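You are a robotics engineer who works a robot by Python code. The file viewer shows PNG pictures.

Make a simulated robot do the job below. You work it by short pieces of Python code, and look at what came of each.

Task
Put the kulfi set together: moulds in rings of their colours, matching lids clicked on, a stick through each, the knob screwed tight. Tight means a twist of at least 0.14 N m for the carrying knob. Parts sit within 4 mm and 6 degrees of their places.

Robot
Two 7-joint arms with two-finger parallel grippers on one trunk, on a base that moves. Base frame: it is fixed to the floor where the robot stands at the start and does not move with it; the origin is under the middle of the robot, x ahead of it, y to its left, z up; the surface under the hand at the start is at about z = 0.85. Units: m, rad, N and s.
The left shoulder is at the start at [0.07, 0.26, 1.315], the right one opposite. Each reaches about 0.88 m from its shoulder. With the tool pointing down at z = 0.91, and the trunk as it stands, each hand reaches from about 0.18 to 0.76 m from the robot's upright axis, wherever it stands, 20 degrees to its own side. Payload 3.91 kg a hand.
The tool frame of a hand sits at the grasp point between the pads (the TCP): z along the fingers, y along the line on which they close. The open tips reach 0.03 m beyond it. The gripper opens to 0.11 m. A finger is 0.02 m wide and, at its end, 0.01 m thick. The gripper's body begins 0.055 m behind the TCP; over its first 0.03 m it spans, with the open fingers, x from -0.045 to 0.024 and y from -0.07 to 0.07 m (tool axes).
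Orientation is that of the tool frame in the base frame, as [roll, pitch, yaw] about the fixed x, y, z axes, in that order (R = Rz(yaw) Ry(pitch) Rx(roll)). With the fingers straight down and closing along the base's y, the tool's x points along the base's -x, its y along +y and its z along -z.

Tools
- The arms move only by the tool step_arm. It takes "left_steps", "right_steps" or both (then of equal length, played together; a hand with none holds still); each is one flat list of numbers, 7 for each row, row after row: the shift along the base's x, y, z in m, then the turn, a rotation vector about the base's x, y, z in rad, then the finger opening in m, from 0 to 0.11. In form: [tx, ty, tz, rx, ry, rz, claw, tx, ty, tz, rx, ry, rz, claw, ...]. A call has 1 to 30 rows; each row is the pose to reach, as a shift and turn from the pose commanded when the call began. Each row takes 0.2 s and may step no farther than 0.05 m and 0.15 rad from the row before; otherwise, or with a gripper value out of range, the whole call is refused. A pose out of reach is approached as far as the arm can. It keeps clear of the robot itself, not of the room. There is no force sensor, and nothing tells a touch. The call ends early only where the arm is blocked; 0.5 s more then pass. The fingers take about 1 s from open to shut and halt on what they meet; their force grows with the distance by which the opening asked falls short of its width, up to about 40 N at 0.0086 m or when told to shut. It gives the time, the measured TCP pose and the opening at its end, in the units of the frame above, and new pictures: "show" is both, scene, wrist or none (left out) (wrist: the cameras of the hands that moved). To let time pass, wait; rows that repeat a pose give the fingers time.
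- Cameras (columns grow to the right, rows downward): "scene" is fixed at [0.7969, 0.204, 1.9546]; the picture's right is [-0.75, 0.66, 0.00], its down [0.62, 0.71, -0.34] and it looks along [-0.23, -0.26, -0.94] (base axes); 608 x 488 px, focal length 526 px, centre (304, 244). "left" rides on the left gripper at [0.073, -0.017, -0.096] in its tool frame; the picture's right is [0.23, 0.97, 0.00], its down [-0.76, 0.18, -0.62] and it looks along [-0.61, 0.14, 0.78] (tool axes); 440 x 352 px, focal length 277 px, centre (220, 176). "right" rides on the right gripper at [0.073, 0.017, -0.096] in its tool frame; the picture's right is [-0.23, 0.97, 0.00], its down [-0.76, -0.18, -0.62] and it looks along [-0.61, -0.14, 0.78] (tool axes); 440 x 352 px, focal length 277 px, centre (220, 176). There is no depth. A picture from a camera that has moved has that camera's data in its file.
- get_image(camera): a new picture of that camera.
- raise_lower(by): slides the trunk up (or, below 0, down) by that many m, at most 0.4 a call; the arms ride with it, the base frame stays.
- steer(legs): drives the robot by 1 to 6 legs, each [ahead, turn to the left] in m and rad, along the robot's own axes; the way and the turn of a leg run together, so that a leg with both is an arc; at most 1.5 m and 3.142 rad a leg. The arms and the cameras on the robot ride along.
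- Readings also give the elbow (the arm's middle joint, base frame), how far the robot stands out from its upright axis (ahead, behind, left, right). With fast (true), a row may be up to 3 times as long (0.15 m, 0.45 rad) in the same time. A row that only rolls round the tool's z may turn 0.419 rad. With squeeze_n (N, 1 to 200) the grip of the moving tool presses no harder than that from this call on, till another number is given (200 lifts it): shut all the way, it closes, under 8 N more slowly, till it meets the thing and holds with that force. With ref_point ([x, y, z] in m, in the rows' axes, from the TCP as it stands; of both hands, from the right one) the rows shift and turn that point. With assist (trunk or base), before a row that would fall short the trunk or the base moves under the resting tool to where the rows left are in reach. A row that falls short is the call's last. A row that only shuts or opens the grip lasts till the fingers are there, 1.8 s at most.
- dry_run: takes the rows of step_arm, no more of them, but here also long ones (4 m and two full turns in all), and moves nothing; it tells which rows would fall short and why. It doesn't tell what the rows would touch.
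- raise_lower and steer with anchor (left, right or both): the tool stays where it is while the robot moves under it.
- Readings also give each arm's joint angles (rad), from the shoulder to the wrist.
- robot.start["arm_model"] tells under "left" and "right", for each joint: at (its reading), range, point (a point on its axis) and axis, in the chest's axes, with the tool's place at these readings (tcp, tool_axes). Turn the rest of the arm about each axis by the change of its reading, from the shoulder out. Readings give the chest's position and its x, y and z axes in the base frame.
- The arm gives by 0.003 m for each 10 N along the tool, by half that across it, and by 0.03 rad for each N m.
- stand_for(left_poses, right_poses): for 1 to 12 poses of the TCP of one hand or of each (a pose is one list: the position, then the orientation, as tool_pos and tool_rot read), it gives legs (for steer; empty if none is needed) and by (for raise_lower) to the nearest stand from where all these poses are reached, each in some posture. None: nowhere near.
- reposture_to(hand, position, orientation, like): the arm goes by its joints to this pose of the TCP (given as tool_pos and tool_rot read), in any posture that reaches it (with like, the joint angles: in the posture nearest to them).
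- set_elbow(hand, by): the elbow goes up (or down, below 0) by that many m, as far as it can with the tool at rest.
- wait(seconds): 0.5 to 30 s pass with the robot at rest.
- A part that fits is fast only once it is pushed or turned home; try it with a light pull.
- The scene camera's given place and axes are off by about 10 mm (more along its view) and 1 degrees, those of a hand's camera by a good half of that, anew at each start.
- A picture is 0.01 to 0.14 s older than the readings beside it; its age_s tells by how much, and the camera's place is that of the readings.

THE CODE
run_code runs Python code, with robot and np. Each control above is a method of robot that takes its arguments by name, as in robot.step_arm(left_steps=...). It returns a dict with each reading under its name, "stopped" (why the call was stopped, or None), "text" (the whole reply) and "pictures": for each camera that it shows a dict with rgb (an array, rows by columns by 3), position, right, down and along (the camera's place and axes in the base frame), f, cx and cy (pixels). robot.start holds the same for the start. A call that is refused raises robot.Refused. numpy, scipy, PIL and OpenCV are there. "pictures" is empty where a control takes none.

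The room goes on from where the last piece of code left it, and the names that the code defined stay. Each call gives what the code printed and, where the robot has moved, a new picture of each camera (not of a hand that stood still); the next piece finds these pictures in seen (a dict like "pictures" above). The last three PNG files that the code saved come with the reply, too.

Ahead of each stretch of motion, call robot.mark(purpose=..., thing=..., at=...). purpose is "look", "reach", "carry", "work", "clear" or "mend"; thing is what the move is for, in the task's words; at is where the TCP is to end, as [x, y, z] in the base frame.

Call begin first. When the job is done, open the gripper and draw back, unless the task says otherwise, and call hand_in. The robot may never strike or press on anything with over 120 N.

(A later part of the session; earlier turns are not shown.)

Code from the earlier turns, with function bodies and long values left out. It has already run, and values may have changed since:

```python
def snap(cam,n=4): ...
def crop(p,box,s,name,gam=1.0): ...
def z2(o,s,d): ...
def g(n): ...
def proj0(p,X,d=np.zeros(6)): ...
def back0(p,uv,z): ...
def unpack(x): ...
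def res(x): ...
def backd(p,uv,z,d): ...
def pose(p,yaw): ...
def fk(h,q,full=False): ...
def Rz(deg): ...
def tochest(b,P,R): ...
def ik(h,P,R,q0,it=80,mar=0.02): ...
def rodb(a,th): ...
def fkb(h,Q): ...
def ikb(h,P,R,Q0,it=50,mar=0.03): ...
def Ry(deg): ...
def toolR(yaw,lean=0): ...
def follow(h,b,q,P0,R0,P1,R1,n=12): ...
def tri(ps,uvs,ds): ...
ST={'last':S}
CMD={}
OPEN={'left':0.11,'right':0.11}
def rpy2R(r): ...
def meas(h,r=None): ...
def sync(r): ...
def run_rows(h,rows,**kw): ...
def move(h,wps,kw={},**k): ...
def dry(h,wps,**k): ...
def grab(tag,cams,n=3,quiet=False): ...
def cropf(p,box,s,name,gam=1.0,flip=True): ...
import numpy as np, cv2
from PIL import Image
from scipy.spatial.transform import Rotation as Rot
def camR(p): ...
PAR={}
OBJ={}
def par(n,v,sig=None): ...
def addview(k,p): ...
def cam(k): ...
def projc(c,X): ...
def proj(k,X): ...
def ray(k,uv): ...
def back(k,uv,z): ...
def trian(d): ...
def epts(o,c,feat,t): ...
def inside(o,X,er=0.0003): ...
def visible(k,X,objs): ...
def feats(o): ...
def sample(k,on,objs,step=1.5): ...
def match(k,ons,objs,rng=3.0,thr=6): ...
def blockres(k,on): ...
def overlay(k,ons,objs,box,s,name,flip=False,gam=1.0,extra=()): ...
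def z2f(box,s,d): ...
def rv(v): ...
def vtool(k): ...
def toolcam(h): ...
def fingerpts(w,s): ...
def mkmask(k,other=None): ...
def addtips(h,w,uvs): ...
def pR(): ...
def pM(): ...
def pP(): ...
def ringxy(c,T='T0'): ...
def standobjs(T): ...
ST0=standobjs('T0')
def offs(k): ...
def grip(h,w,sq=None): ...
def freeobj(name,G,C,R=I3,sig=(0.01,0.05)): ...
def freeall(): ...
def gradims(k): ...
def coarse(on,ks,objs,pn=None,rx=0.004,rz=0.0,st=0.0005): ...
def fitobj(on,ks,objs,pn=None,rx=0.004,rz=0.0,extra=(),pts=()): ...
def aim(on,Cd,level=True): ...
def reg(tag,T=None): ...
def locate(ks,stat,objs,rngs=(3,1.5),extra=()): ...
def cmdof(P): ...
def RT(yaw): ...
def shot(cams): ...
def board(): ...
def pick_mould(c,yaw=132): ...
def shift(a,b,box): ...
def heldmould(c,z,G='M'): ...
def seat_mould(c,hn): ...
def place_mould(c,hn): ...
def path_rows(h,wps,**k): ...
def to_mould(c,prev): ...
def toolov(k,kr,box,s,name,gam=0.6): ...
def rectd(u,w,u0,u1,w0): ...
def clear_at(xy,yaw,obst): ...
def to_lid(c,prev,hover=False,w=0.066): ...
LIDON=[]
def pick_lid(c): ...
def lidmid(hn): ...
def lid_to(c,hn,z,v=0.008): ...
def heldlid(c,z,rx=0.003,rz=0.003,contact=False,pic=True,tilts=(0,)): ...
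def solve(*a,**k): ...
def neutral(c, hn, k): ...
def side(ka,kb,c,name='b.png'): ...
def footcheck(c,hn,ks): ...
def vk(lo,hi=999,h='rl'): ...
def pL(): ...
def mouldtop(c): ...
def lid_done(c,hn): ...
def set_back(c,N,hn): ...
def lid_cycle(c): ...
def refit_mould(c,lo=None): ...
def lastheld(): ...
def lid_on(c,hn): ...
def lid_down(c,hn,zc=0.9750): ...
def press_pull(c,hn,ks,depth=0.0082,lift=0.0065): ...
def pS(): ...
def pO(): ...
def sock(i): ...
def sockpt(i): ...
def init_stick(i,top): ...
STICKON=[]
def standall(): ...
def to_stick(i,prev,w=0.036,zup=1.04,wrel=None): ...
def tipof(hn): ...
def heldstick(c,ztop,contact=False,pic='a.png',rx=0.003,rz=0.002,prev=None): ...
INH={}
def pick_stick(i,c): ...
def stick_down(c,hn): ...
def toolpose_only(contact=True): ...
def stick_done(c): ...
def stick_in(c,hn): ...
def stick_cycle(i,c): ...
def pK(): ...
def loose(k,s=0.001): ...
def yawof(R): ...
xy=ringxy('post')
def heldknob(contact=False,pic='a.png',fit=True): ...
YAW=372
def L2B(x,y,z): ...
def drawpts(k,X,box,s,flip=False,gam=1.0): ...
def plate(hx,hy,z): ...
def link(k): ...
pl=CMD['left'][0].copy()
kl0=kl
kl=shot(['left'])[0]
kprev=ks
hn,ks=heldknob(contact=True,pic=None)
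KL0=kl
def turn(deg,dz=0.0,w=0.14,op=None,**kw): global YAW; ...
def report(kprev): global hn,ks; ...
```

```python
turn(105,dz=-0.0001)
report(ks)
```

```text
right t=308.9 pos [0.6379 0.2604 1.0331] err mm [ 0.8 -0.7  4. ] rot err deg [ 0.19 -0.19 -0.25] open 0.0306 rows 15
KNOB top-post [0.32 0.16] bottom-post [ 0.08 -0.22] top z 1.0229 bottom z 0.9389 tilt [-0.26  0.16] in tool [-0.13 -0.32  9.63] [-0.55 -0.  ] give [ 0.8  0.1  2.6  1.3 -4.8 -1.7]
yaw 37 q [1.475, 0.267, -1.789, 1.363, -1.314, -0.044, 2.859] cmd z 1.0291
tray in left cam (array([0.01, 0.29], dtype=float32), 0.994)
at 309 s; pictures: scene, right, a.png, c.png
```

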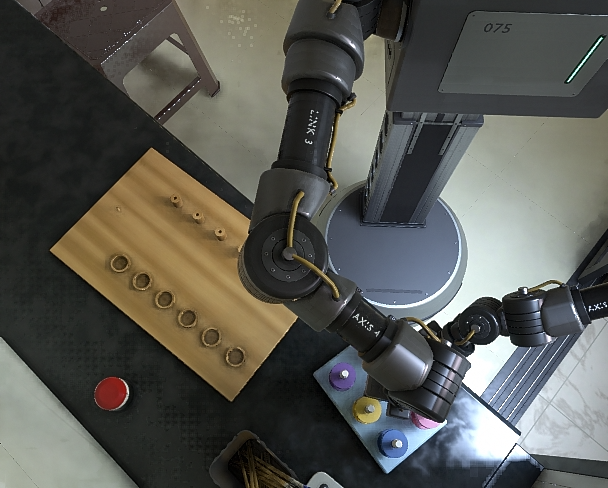

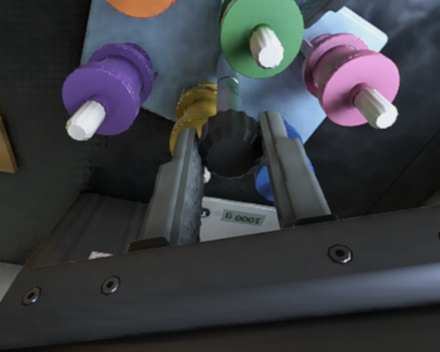

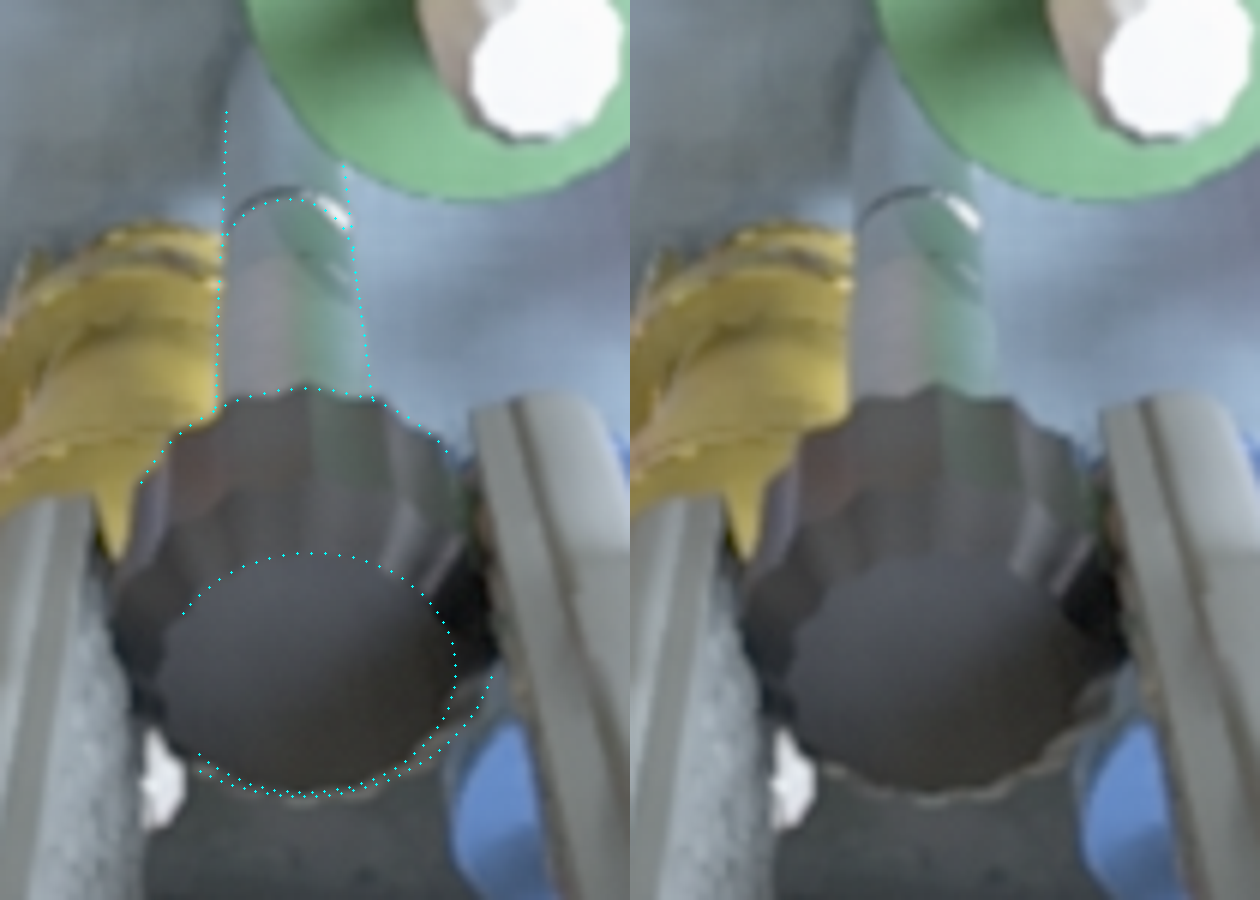

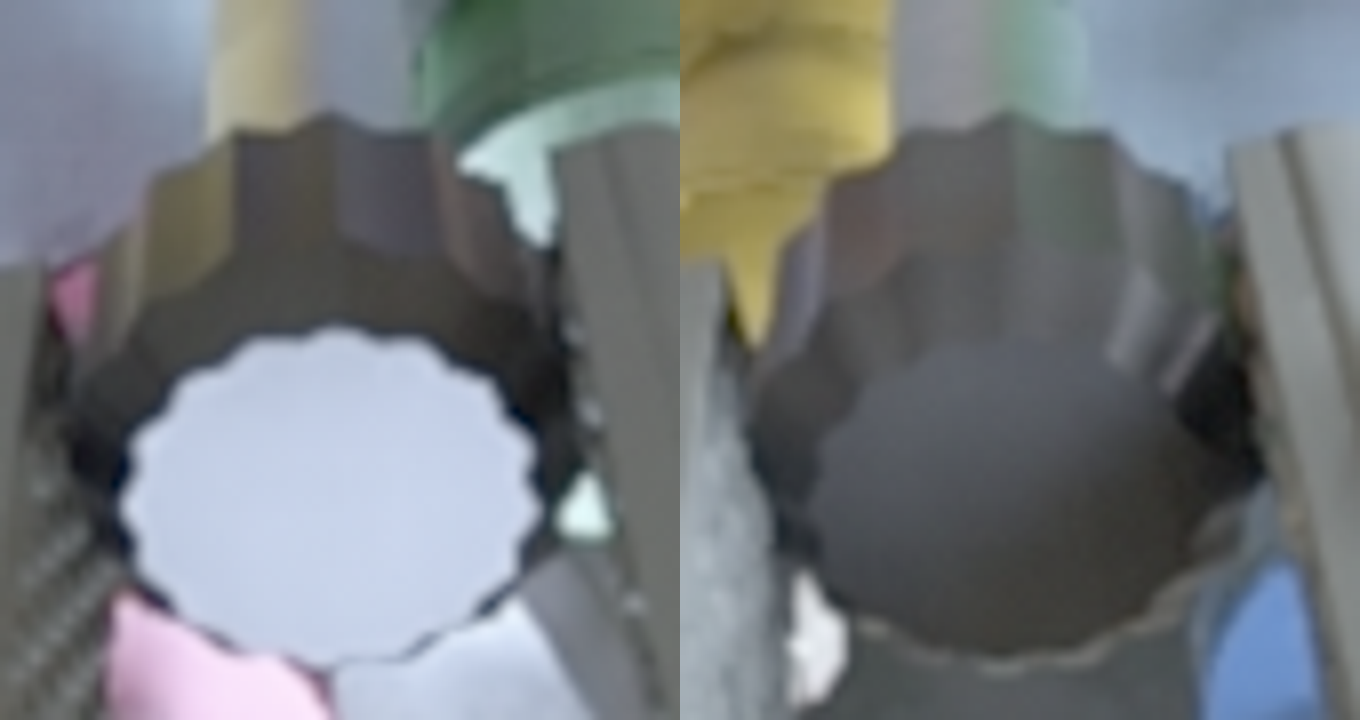

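```python
def rollrows(deg,w,op):
    a=np.radians(abs(deg)); sg=-np.sign(deg); ax=-CMD['right'][1][:,2]
    n=int(np.ceil(a/w))+1; wt=np.ones(n); wt[0]=wt[-1]=0.5; s=np.cumsum(wt)/wt.sum()
    return [[0,0,0,*(ax*sg*a*t),op] for t in s]
def raw(rows,deg,test=False,**kw):
    global YAW
    fl=[float(x) for r_ in rows for x in r_]
    if test: t=robot.dry_run(right_steps=fl)['text']; print(len(rows),t); return 'every row is in reach' in t
    r=robot.step_arm(right_steps=fl,**kw); ST['last']=r; P0_,R0_=CMD['right']; last=np.array(rows[-1])
    if r['stopped']:
        print('STOPPED',r['stopped']); print(r['text']); CMD['right']=meas('right',r); raise RuntimeError('stopped')
    CMD['right']=(P0_+last[:3],rv(last[3:6])@R0_); OPEN['right']=float(last[6]); YAW-=deg
    p,R=meas('right',r)
    print('t=%.1f'%r['time'],'err mm',np.round((p-CMD['right'][0])*1e3,1),'rot err deg',np.round(np.degrees(Rot.from_matrix(R@CMD['right'][1].T).as_rotvec()),2),'open %.4f'%r['right_opening'],'q7',r['right_joint angles'][6])
    return r
def regrip(deg=335):
    rows=[[0,0,0,0,0,0,0.043]]+rollrows(-deg,0.33,0.043)
    assert raw(rows,-deg,test=True)
    robot.mark(purpose='work',thing='carrying knob (new grip to turn on)',at=CMD['right'][0].tolist())
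    raw(rows,-deg)
regrip()
ks=shot(['right']); loose(ks[0]); ob=standall()
locate(ks,ST0+LIDON+STICKON,ob,rngs=(4,2.5,1.5)); print('give',np.round((offs(ks[0])-PAR['OFF'])*1e3,1))
freeobj('Kon','K',np.r_[xy,1.023],sig=(0.002,0.01)); ob=ob+['Kon']; print(fitobj('Kon',ks,ob,rx=0.001,rz=0.002)); print(PAR['oKon'],PAR['oKon'][:2]-xy)
Image.fromarray(np.hstack([overlay(ks[0],['Kon','postT0'],ob,(175,45,290,200),6,None,gam=0.6),overlay(ks[0],[],[],(175,45,290,200),6,None,gam=0.6)])).save('a.png')
```

```text
20 every row is in reach
t=314.3 err mm [ 0.  -1.   1.7] rot err deg [ 0.1  -0.19  0.  ] open 0.0427 q7 -2.756
give [ 0.9  0.6  0.   0.1 -5.8 -1.1]
[0.0002 0.0001 0.0003 0.0022 0.0032]
[ 0.6381  0.2606  1.0242 -0.0031  0.003 ] [-0.0003 -0.    ]
at 314 s; pictures: scene, right, a.png
```

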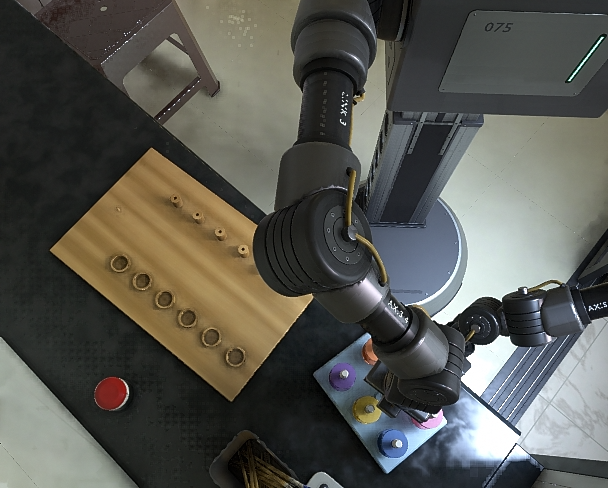

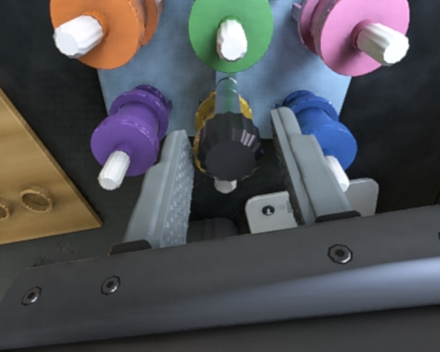

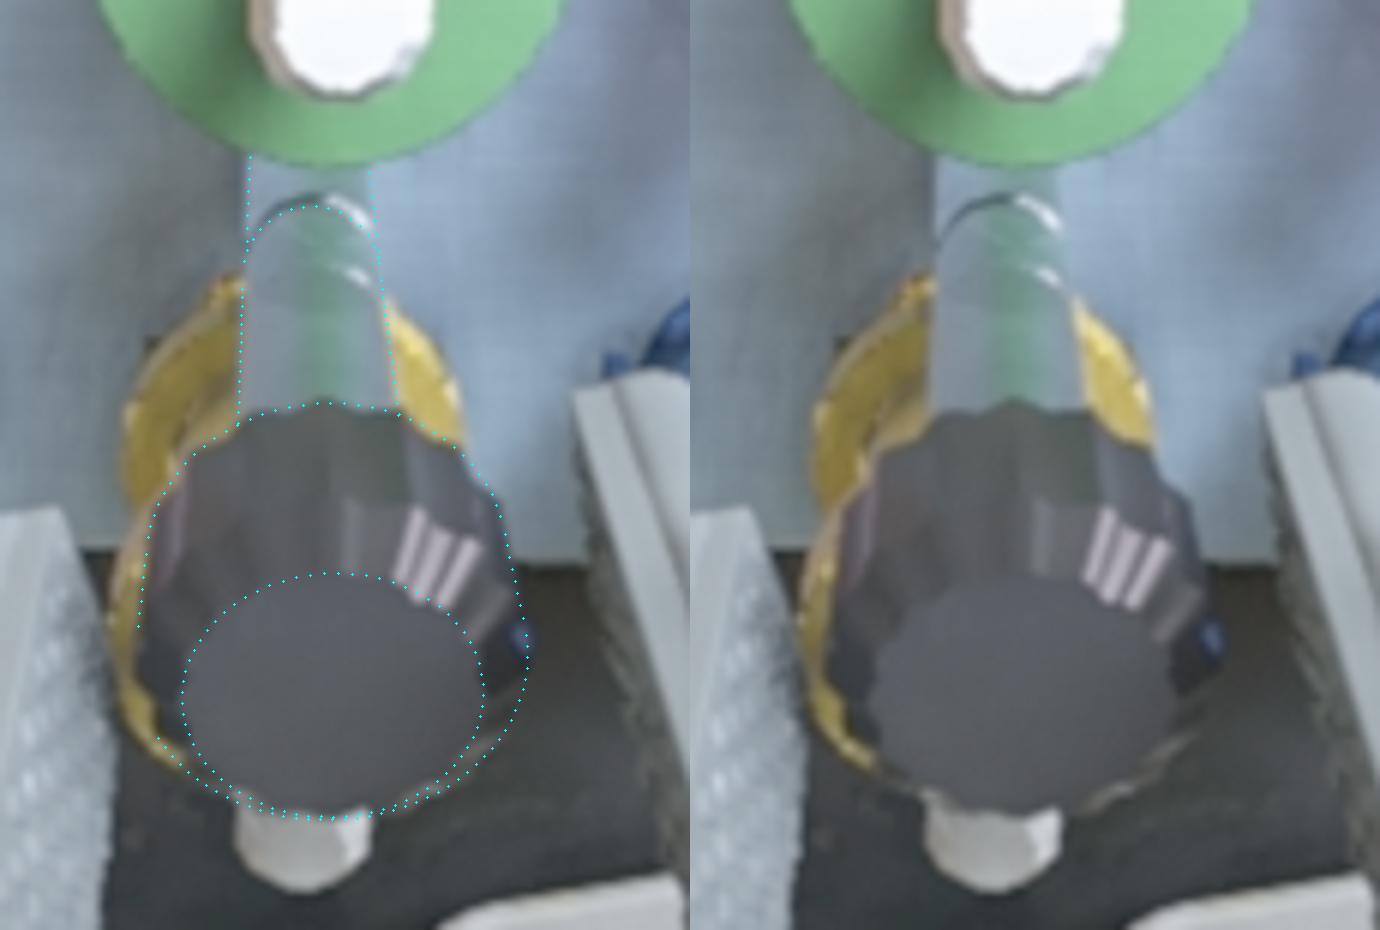

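```python
robot.mark(purpose='work',thing='carrying knob (screw it on)',at=CMD['right'][0].tolist())
grip('right',0.0,20)
P_,R_=vtool(ks[0]); C,R=OBJ['Kon']['pose'](); INH['hK']=(R_.T@(C-P_),np.array([0,0,-1.]))
hn,ks=heldknob(contact=True,pic=None); KS2=ks[0]
raw(rollrows(168,0.2,0.0),168)
report(ks)
```

```text
right t=315.5 pos [0.6367 0.2596 1.0313] err mm [-0.4 -1.5  2.2] rot err deg [-0.24 -0.03 -0.11] open 0.0310 rows 1
KNOB top-post [-0.4  -0.13] bottom-post [-0.55 -0.28] top z 1.0244 bottom z 0.9404 tilt [-0.1  0.1] in tool [ 0.17 -0.44  6.09] [-0.17 -0.32] give [ 0.5  0.2  0.5 -6.7 -2.3 -2.4]
t=319.2 err mm [ 0.2 -1.5  1.7] rot err deg [ 0.12  0.14 -0.17] open 0.0310 q7 -0.016
KNOB top-post [0.59 0.52] bottom-post [0.8  0.02] top z 1.0244 bottom z 0.9404 tilt [-0.34 -0.14] in tool [ 0.48 -0.61  5.81] [-0.15 -0.53] give [ 1.2 -0.4  0.2  1.4  3.7 -2.6]
yaw 204 q [1.527, 0.253, -1.915, 1.381, -1.211, 0.026, -0.016] cmd z 1.0291
tray in left cam (array([0.09, 0.24], dtype=float32), 0.995)
at 319 s; pictures: scene, right, a.png, c.png
```

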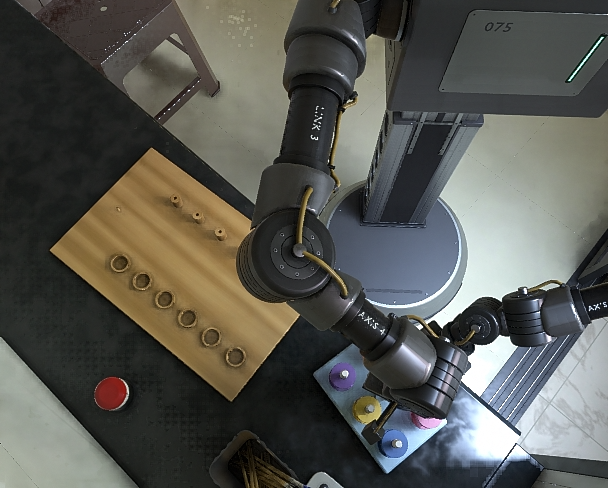

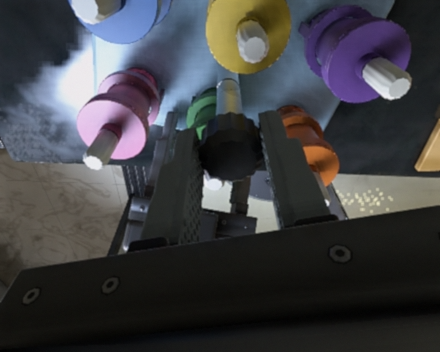

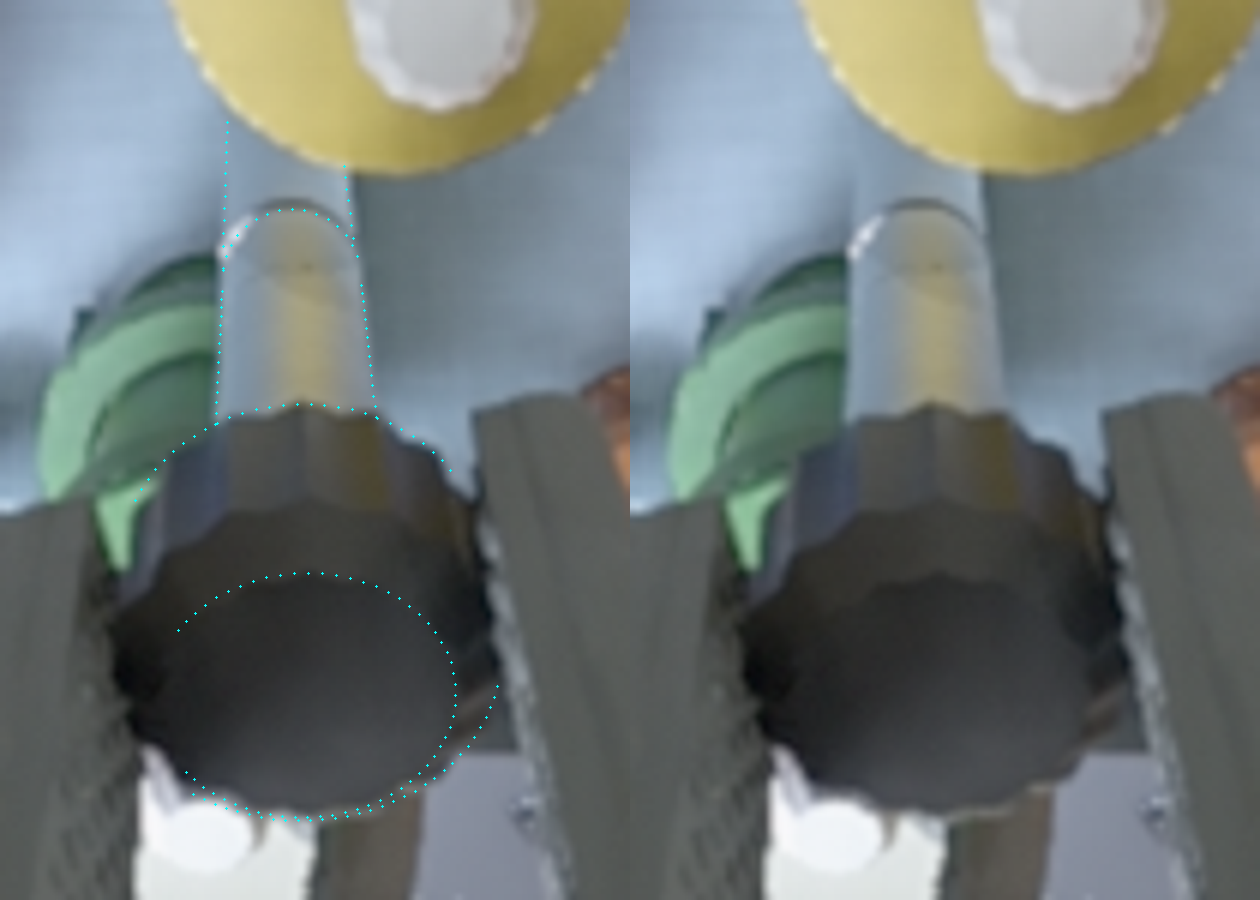

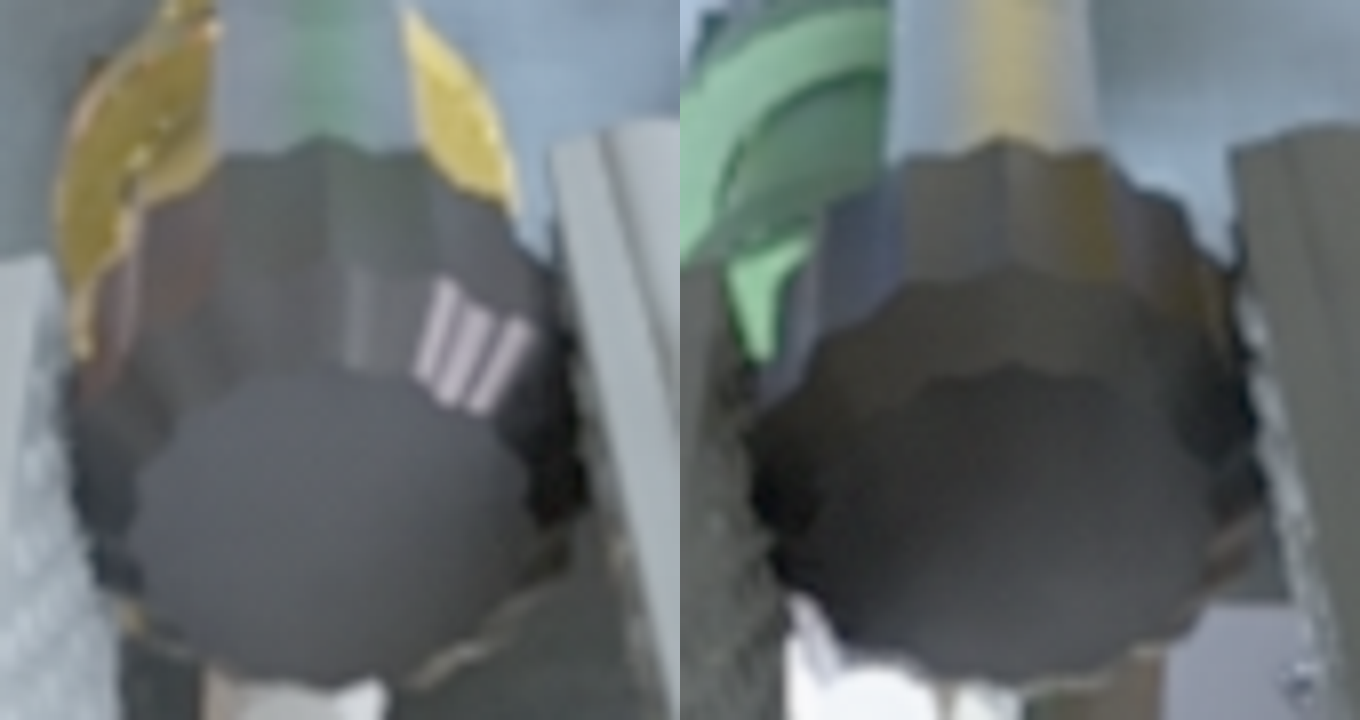

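```python
raw(rollrows(167,0.2,0.0),167)
report(ks)
```

```text
t=322.7 err mm [-0.5 -0.9  1.7] rot err deg [-0.09 -0.12 -0.3 ] open 0.0310 q7 2.855
KNOB top-post [-0.12  0.12] bottom-post [ 0.12 -0.15] top z 1.0226 bottom z 0.9386 tilt [-0.18 -0.16] in tool [-0.14 -0.17  7.  ] [0.01 0.03] give [ 0.5 -0.  -0.3 -2.9 -2.4 -1.2]
yaw 37 q [1.47, 0.264, -1.798, 1.354, -1.306, -0.04, 2.855] cmd z 1.0291
tray in left cam (array([0.21, 0.24], dtype=float32), 0.994)
at 323 s; pictures: scene, right, a.png, c.png
```

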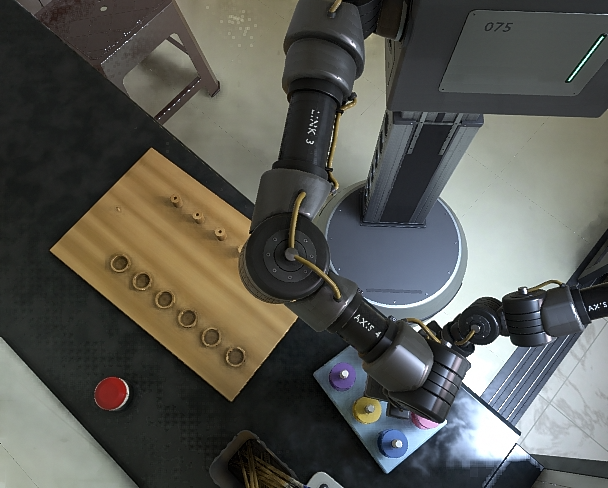

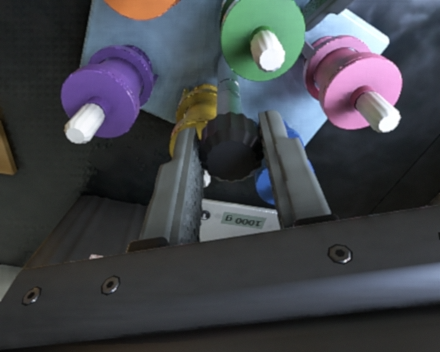

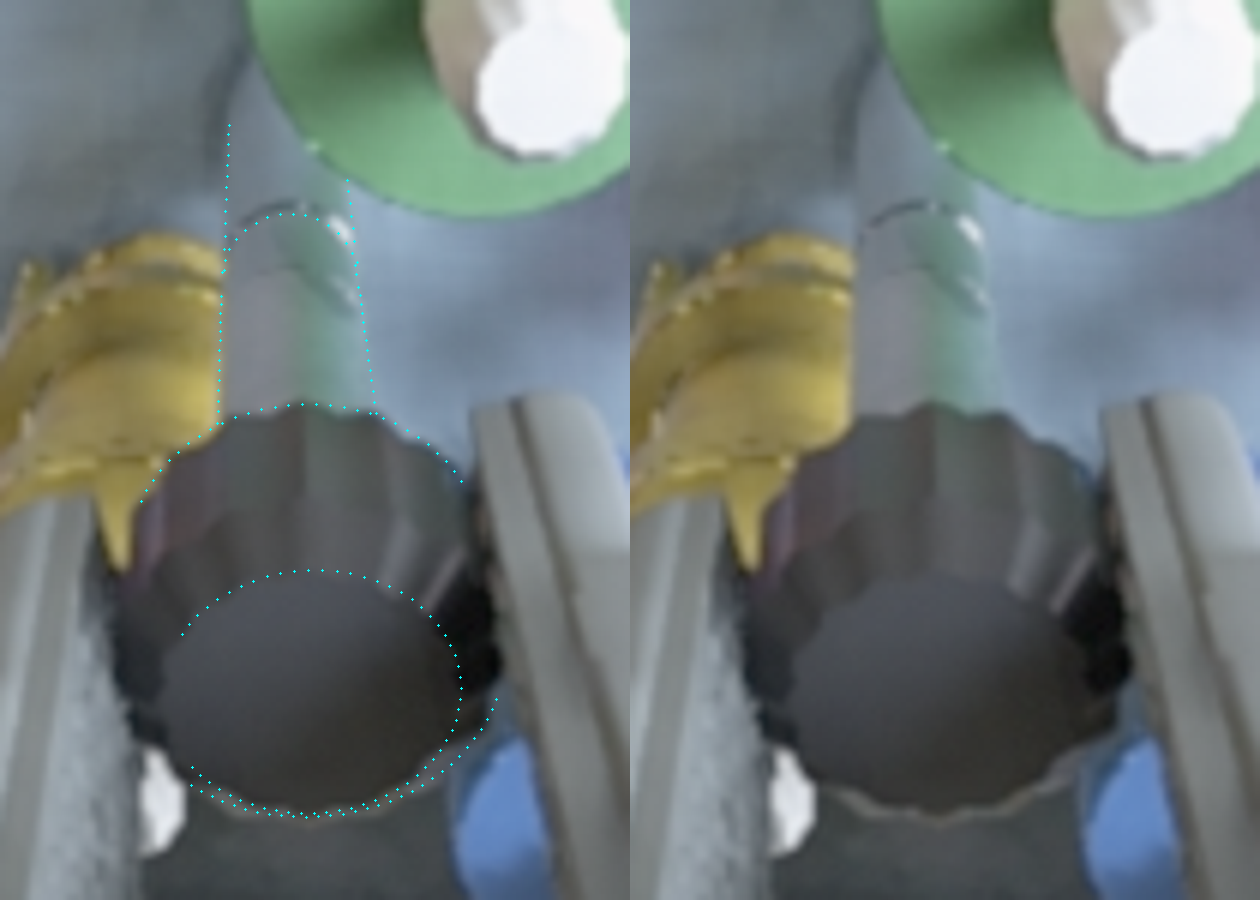

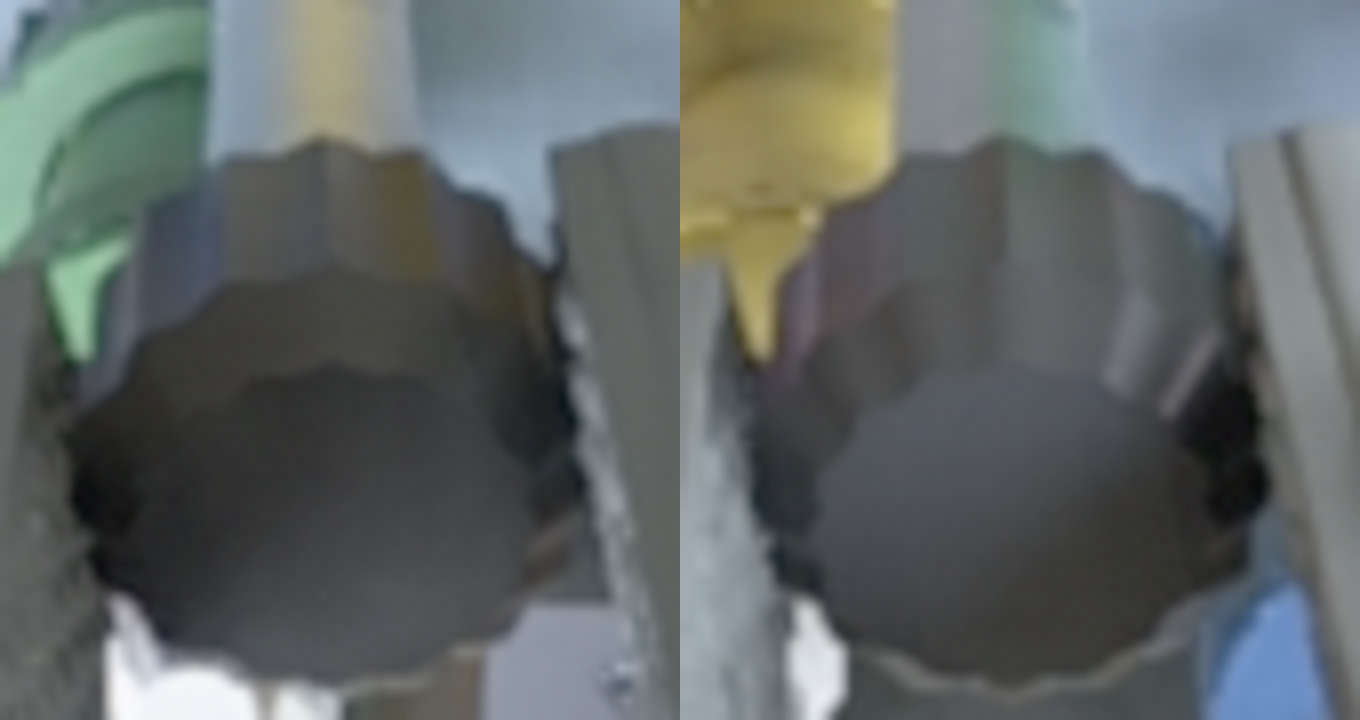

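```python
def regrip(deg=335):
    rows=[[0,0,0,0,0,0,0.043]]+rollrows(-deg,0.33,0.043)
    assert raw(rows,-deg,test=True)
    robot.mark(purpose='work',thing='carrying knob (new grip to turn on)',at=CMD['right'][0].tolist())
    raw(rows,-deg)
    robot.mark(purpose='work',thing='carrying knob (screw it on)',at=CMD['right'][0].tolist())
    grip('right',0.0,20)
regrip()
INH['hK']=(np.array([0.0001,-0.0003,0.0072]),np.array([0,0,-1.]))
hn,ks=heldknob(contact=True,pic=None); KS3=ks[0]
raw(rollrows(112,0.18,0.0),112)
report(ks)
```

```text
20 every row is in reach
t=327.4 err mm [-0.6 -1.1  0.8] rot err deg [-0.16 -0.13  0.23] open 0.0428 q7 -2.768
right t=328.5 pos [0.6368 0.2596 1.0296] err mm [-0.3 -1.5  0.5] rot err deg [-0.16 -0.13  0.  ] open 0.0307 rows 1
KNOB top-post [-0.02 -0.1 ] bottom-post [-0.17 -0.45] top z 1.0228 bottom z 0.9388 tilt [-0.24  0.1 ] in tool [ 0.36 -0.41  6.78] [-0.37  0.02] give [ 1.   0.2 -0.4 -2.5 -4.4 -0.4]
t=331.3 err mm [ 0.6 -0.9  0.2] rot err deg [-0.23  0.17 -0.37] open 0.0307 q7 -0.984
KNOB top-post [-0.2  -0.39] bottom-post [ 0.19 -0.16] top z 1.0219 bottom z 0.9379 tilt [ 0.16 -0.26] in tool [ 0.04 -0.43  7.34] [-0.5  -0.29] give [ 1.  -0.7 -0.7 -5.   2.  -5.7]
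yaw 260 q [1.541, 0.25, -1.923, 1.386, -1.215, 0.042, -0.984] cmd z 1.0291
tray in left cam (array([0.22, 0.26], dtype=float32), 0.993)
at 331 s; pictures: scene, right, a.png, c.png
```

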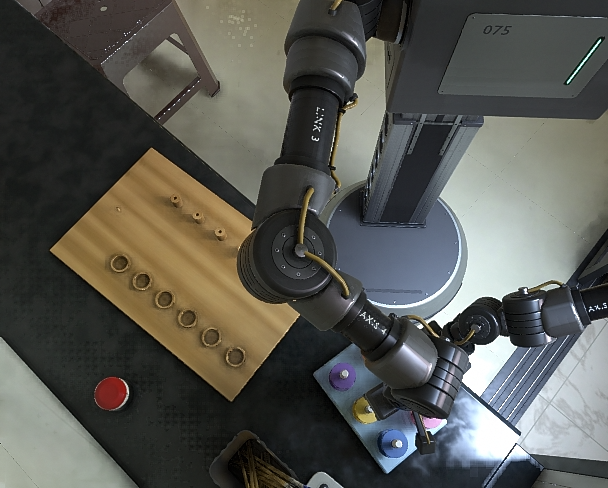

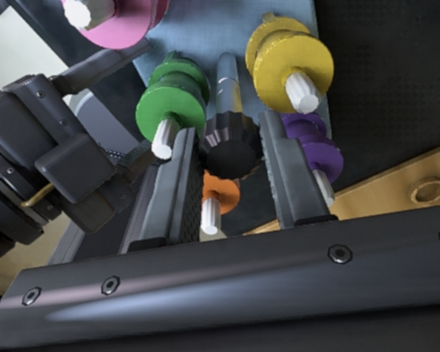

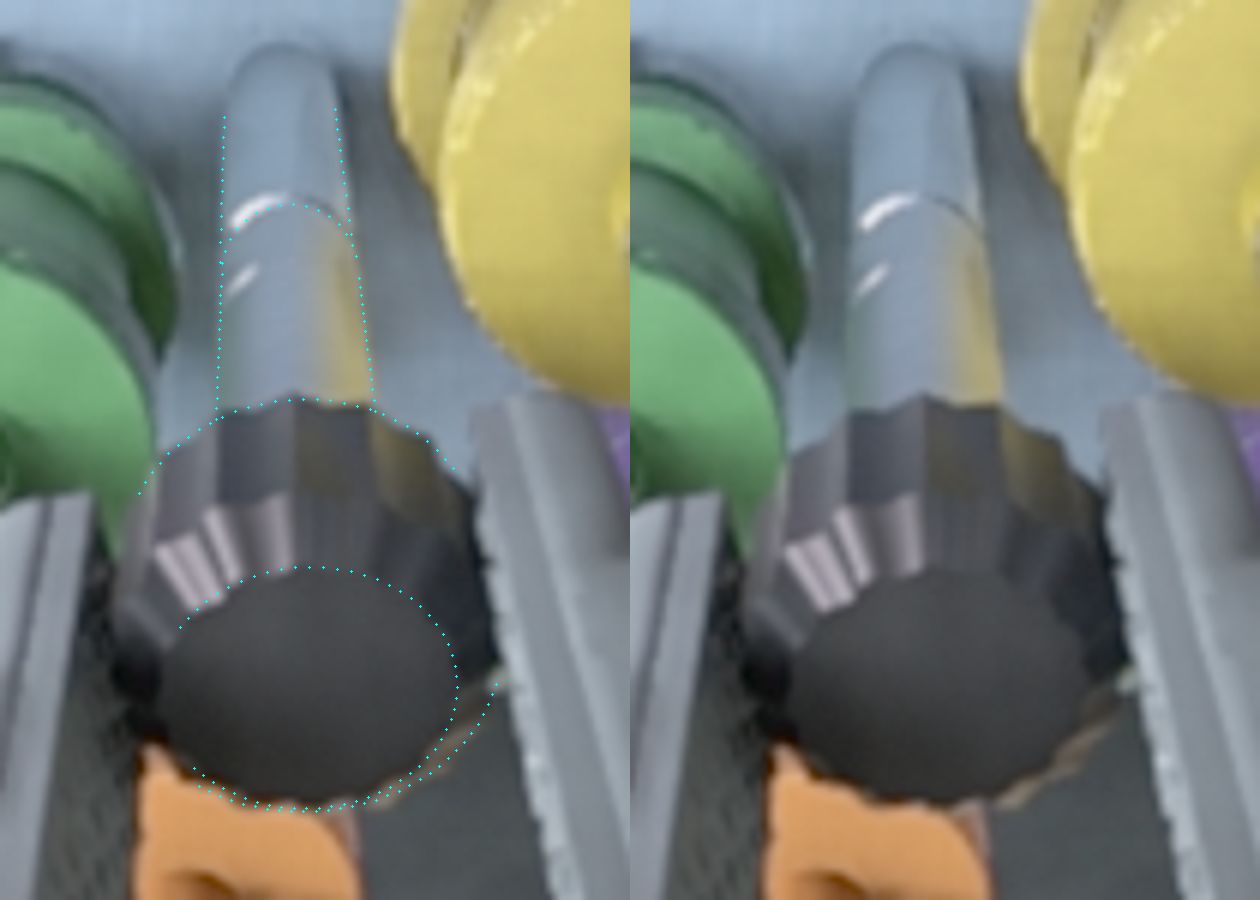

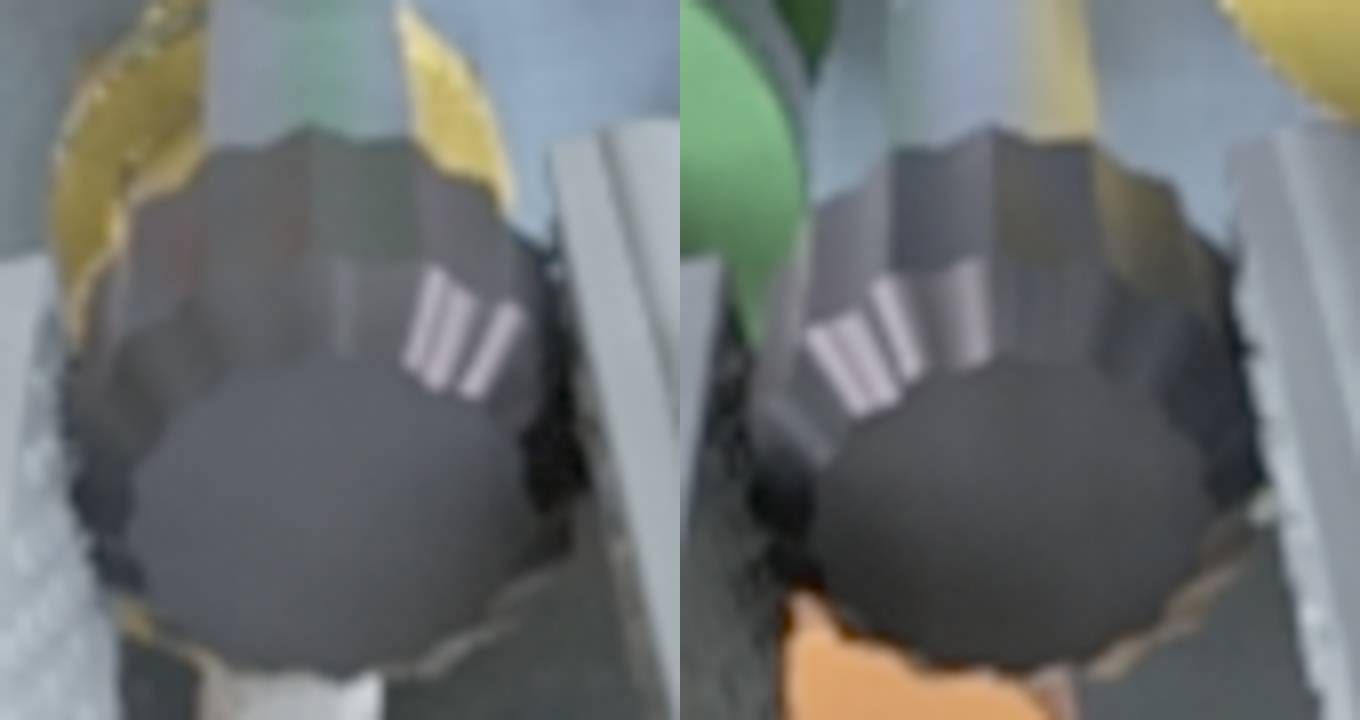

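```python
raw(rollrows(112,0.18,0.0),112)
report(ks)
```

```text
t=334.0 err mm [ 0.5 -0.6 -0.1] rot err deg [ 0.12  0.05 -0.21] open 0.0307 q7 0.958
KNOB top-post [ 0.25 -0.06] bottom-post [ 0.21 -0.38] top z 1.0224 bottom z 0.9384 tilt [-0.22  0.03] in tool [ 0.6  -0.19  6.66] [-0.22 -0.17] give [ 0.5 -0.1 -0.9  0.7  2.1 -1.7]
yaw 148 q [1.522, 0.251, -1.913, 1.377, -1.211, 0.023, 0.958] cmd z 1.0291
tray in left cam (array([0.24, 0.22], dtype=float32), 0.993)
at 334 s; pictures: scene, right, a.png, c.png
```

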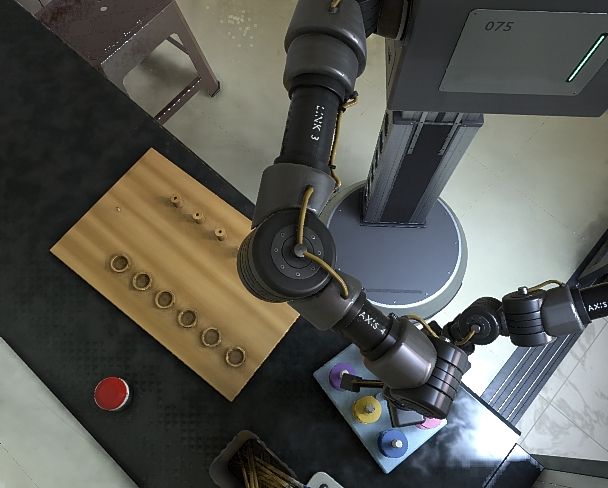

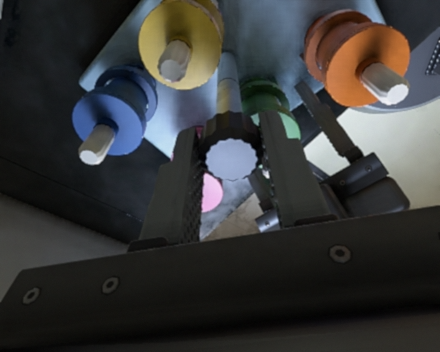

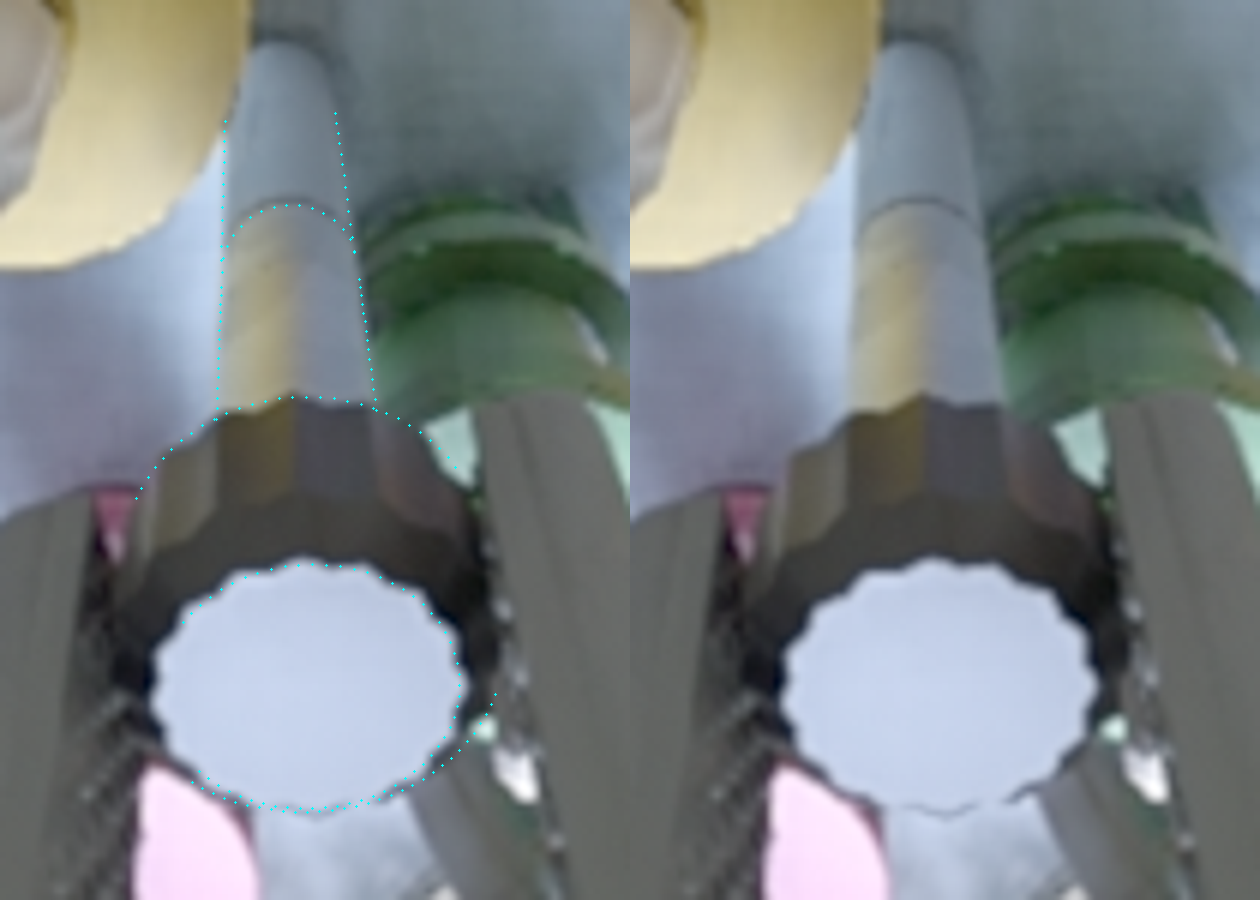

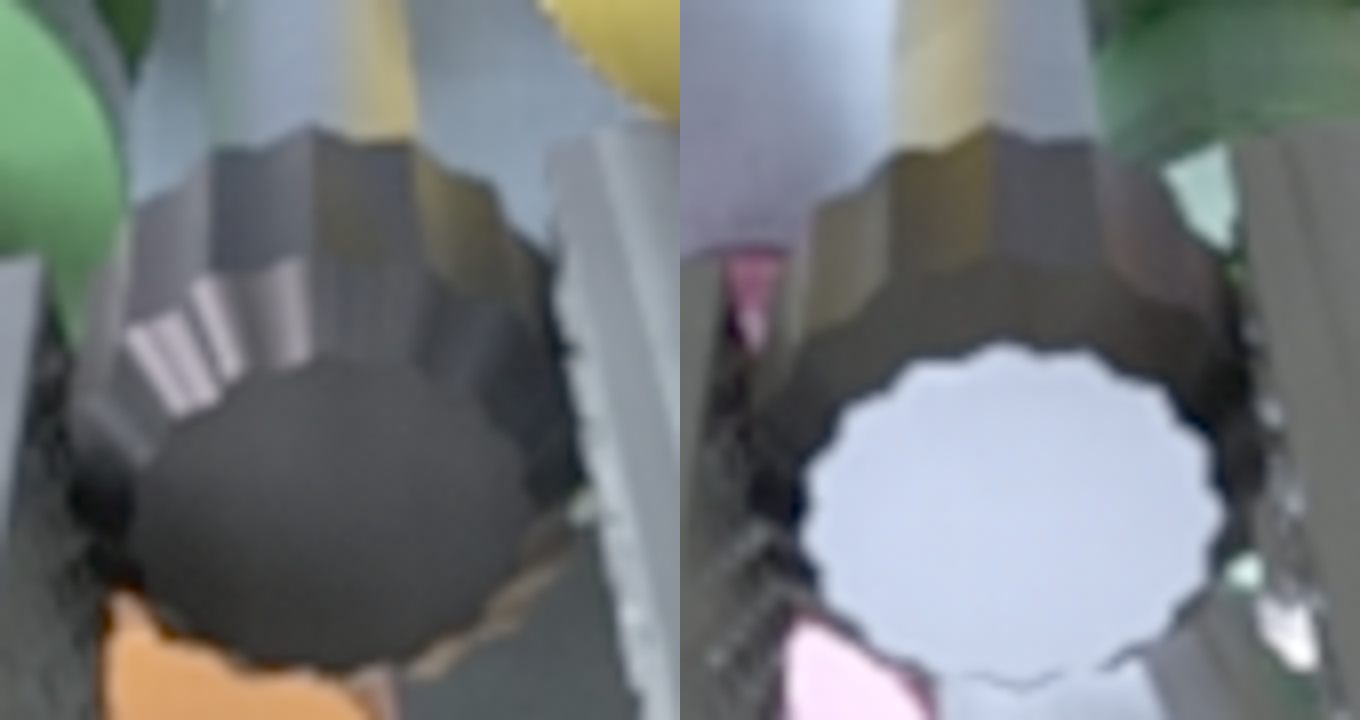

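```python
raw(rollrows(111,0.18,0.0),111)
report(ks)
```

```text
t=336.7 err mm [ 0.4  0.4 -0.2] rot err deg [-0.01 -0.13  0.1 ] open 0.0307 q7 2.847
KNOB top-post [0.33 0.32] bottom-post [ 0.52 -0.07] top z 1.0210 bottom z 0.9370 tilt [-0.27 -0.13] in tool [-0.06 -0.22  7.88] [-0.19  0.15] give [ 0.9  0.3 -1.1 -0.6 -3.3  3.7]
yaw 37 q [1.466, 0.269, -1.772, 1.356, -1.328, -0.052, 2.847] cmd z 1.0291
tray in left cam (array([0.24, 0.24], dtype=float32), 0.994)
at 337 s; pictures: scene, right, a.png, c.png
```

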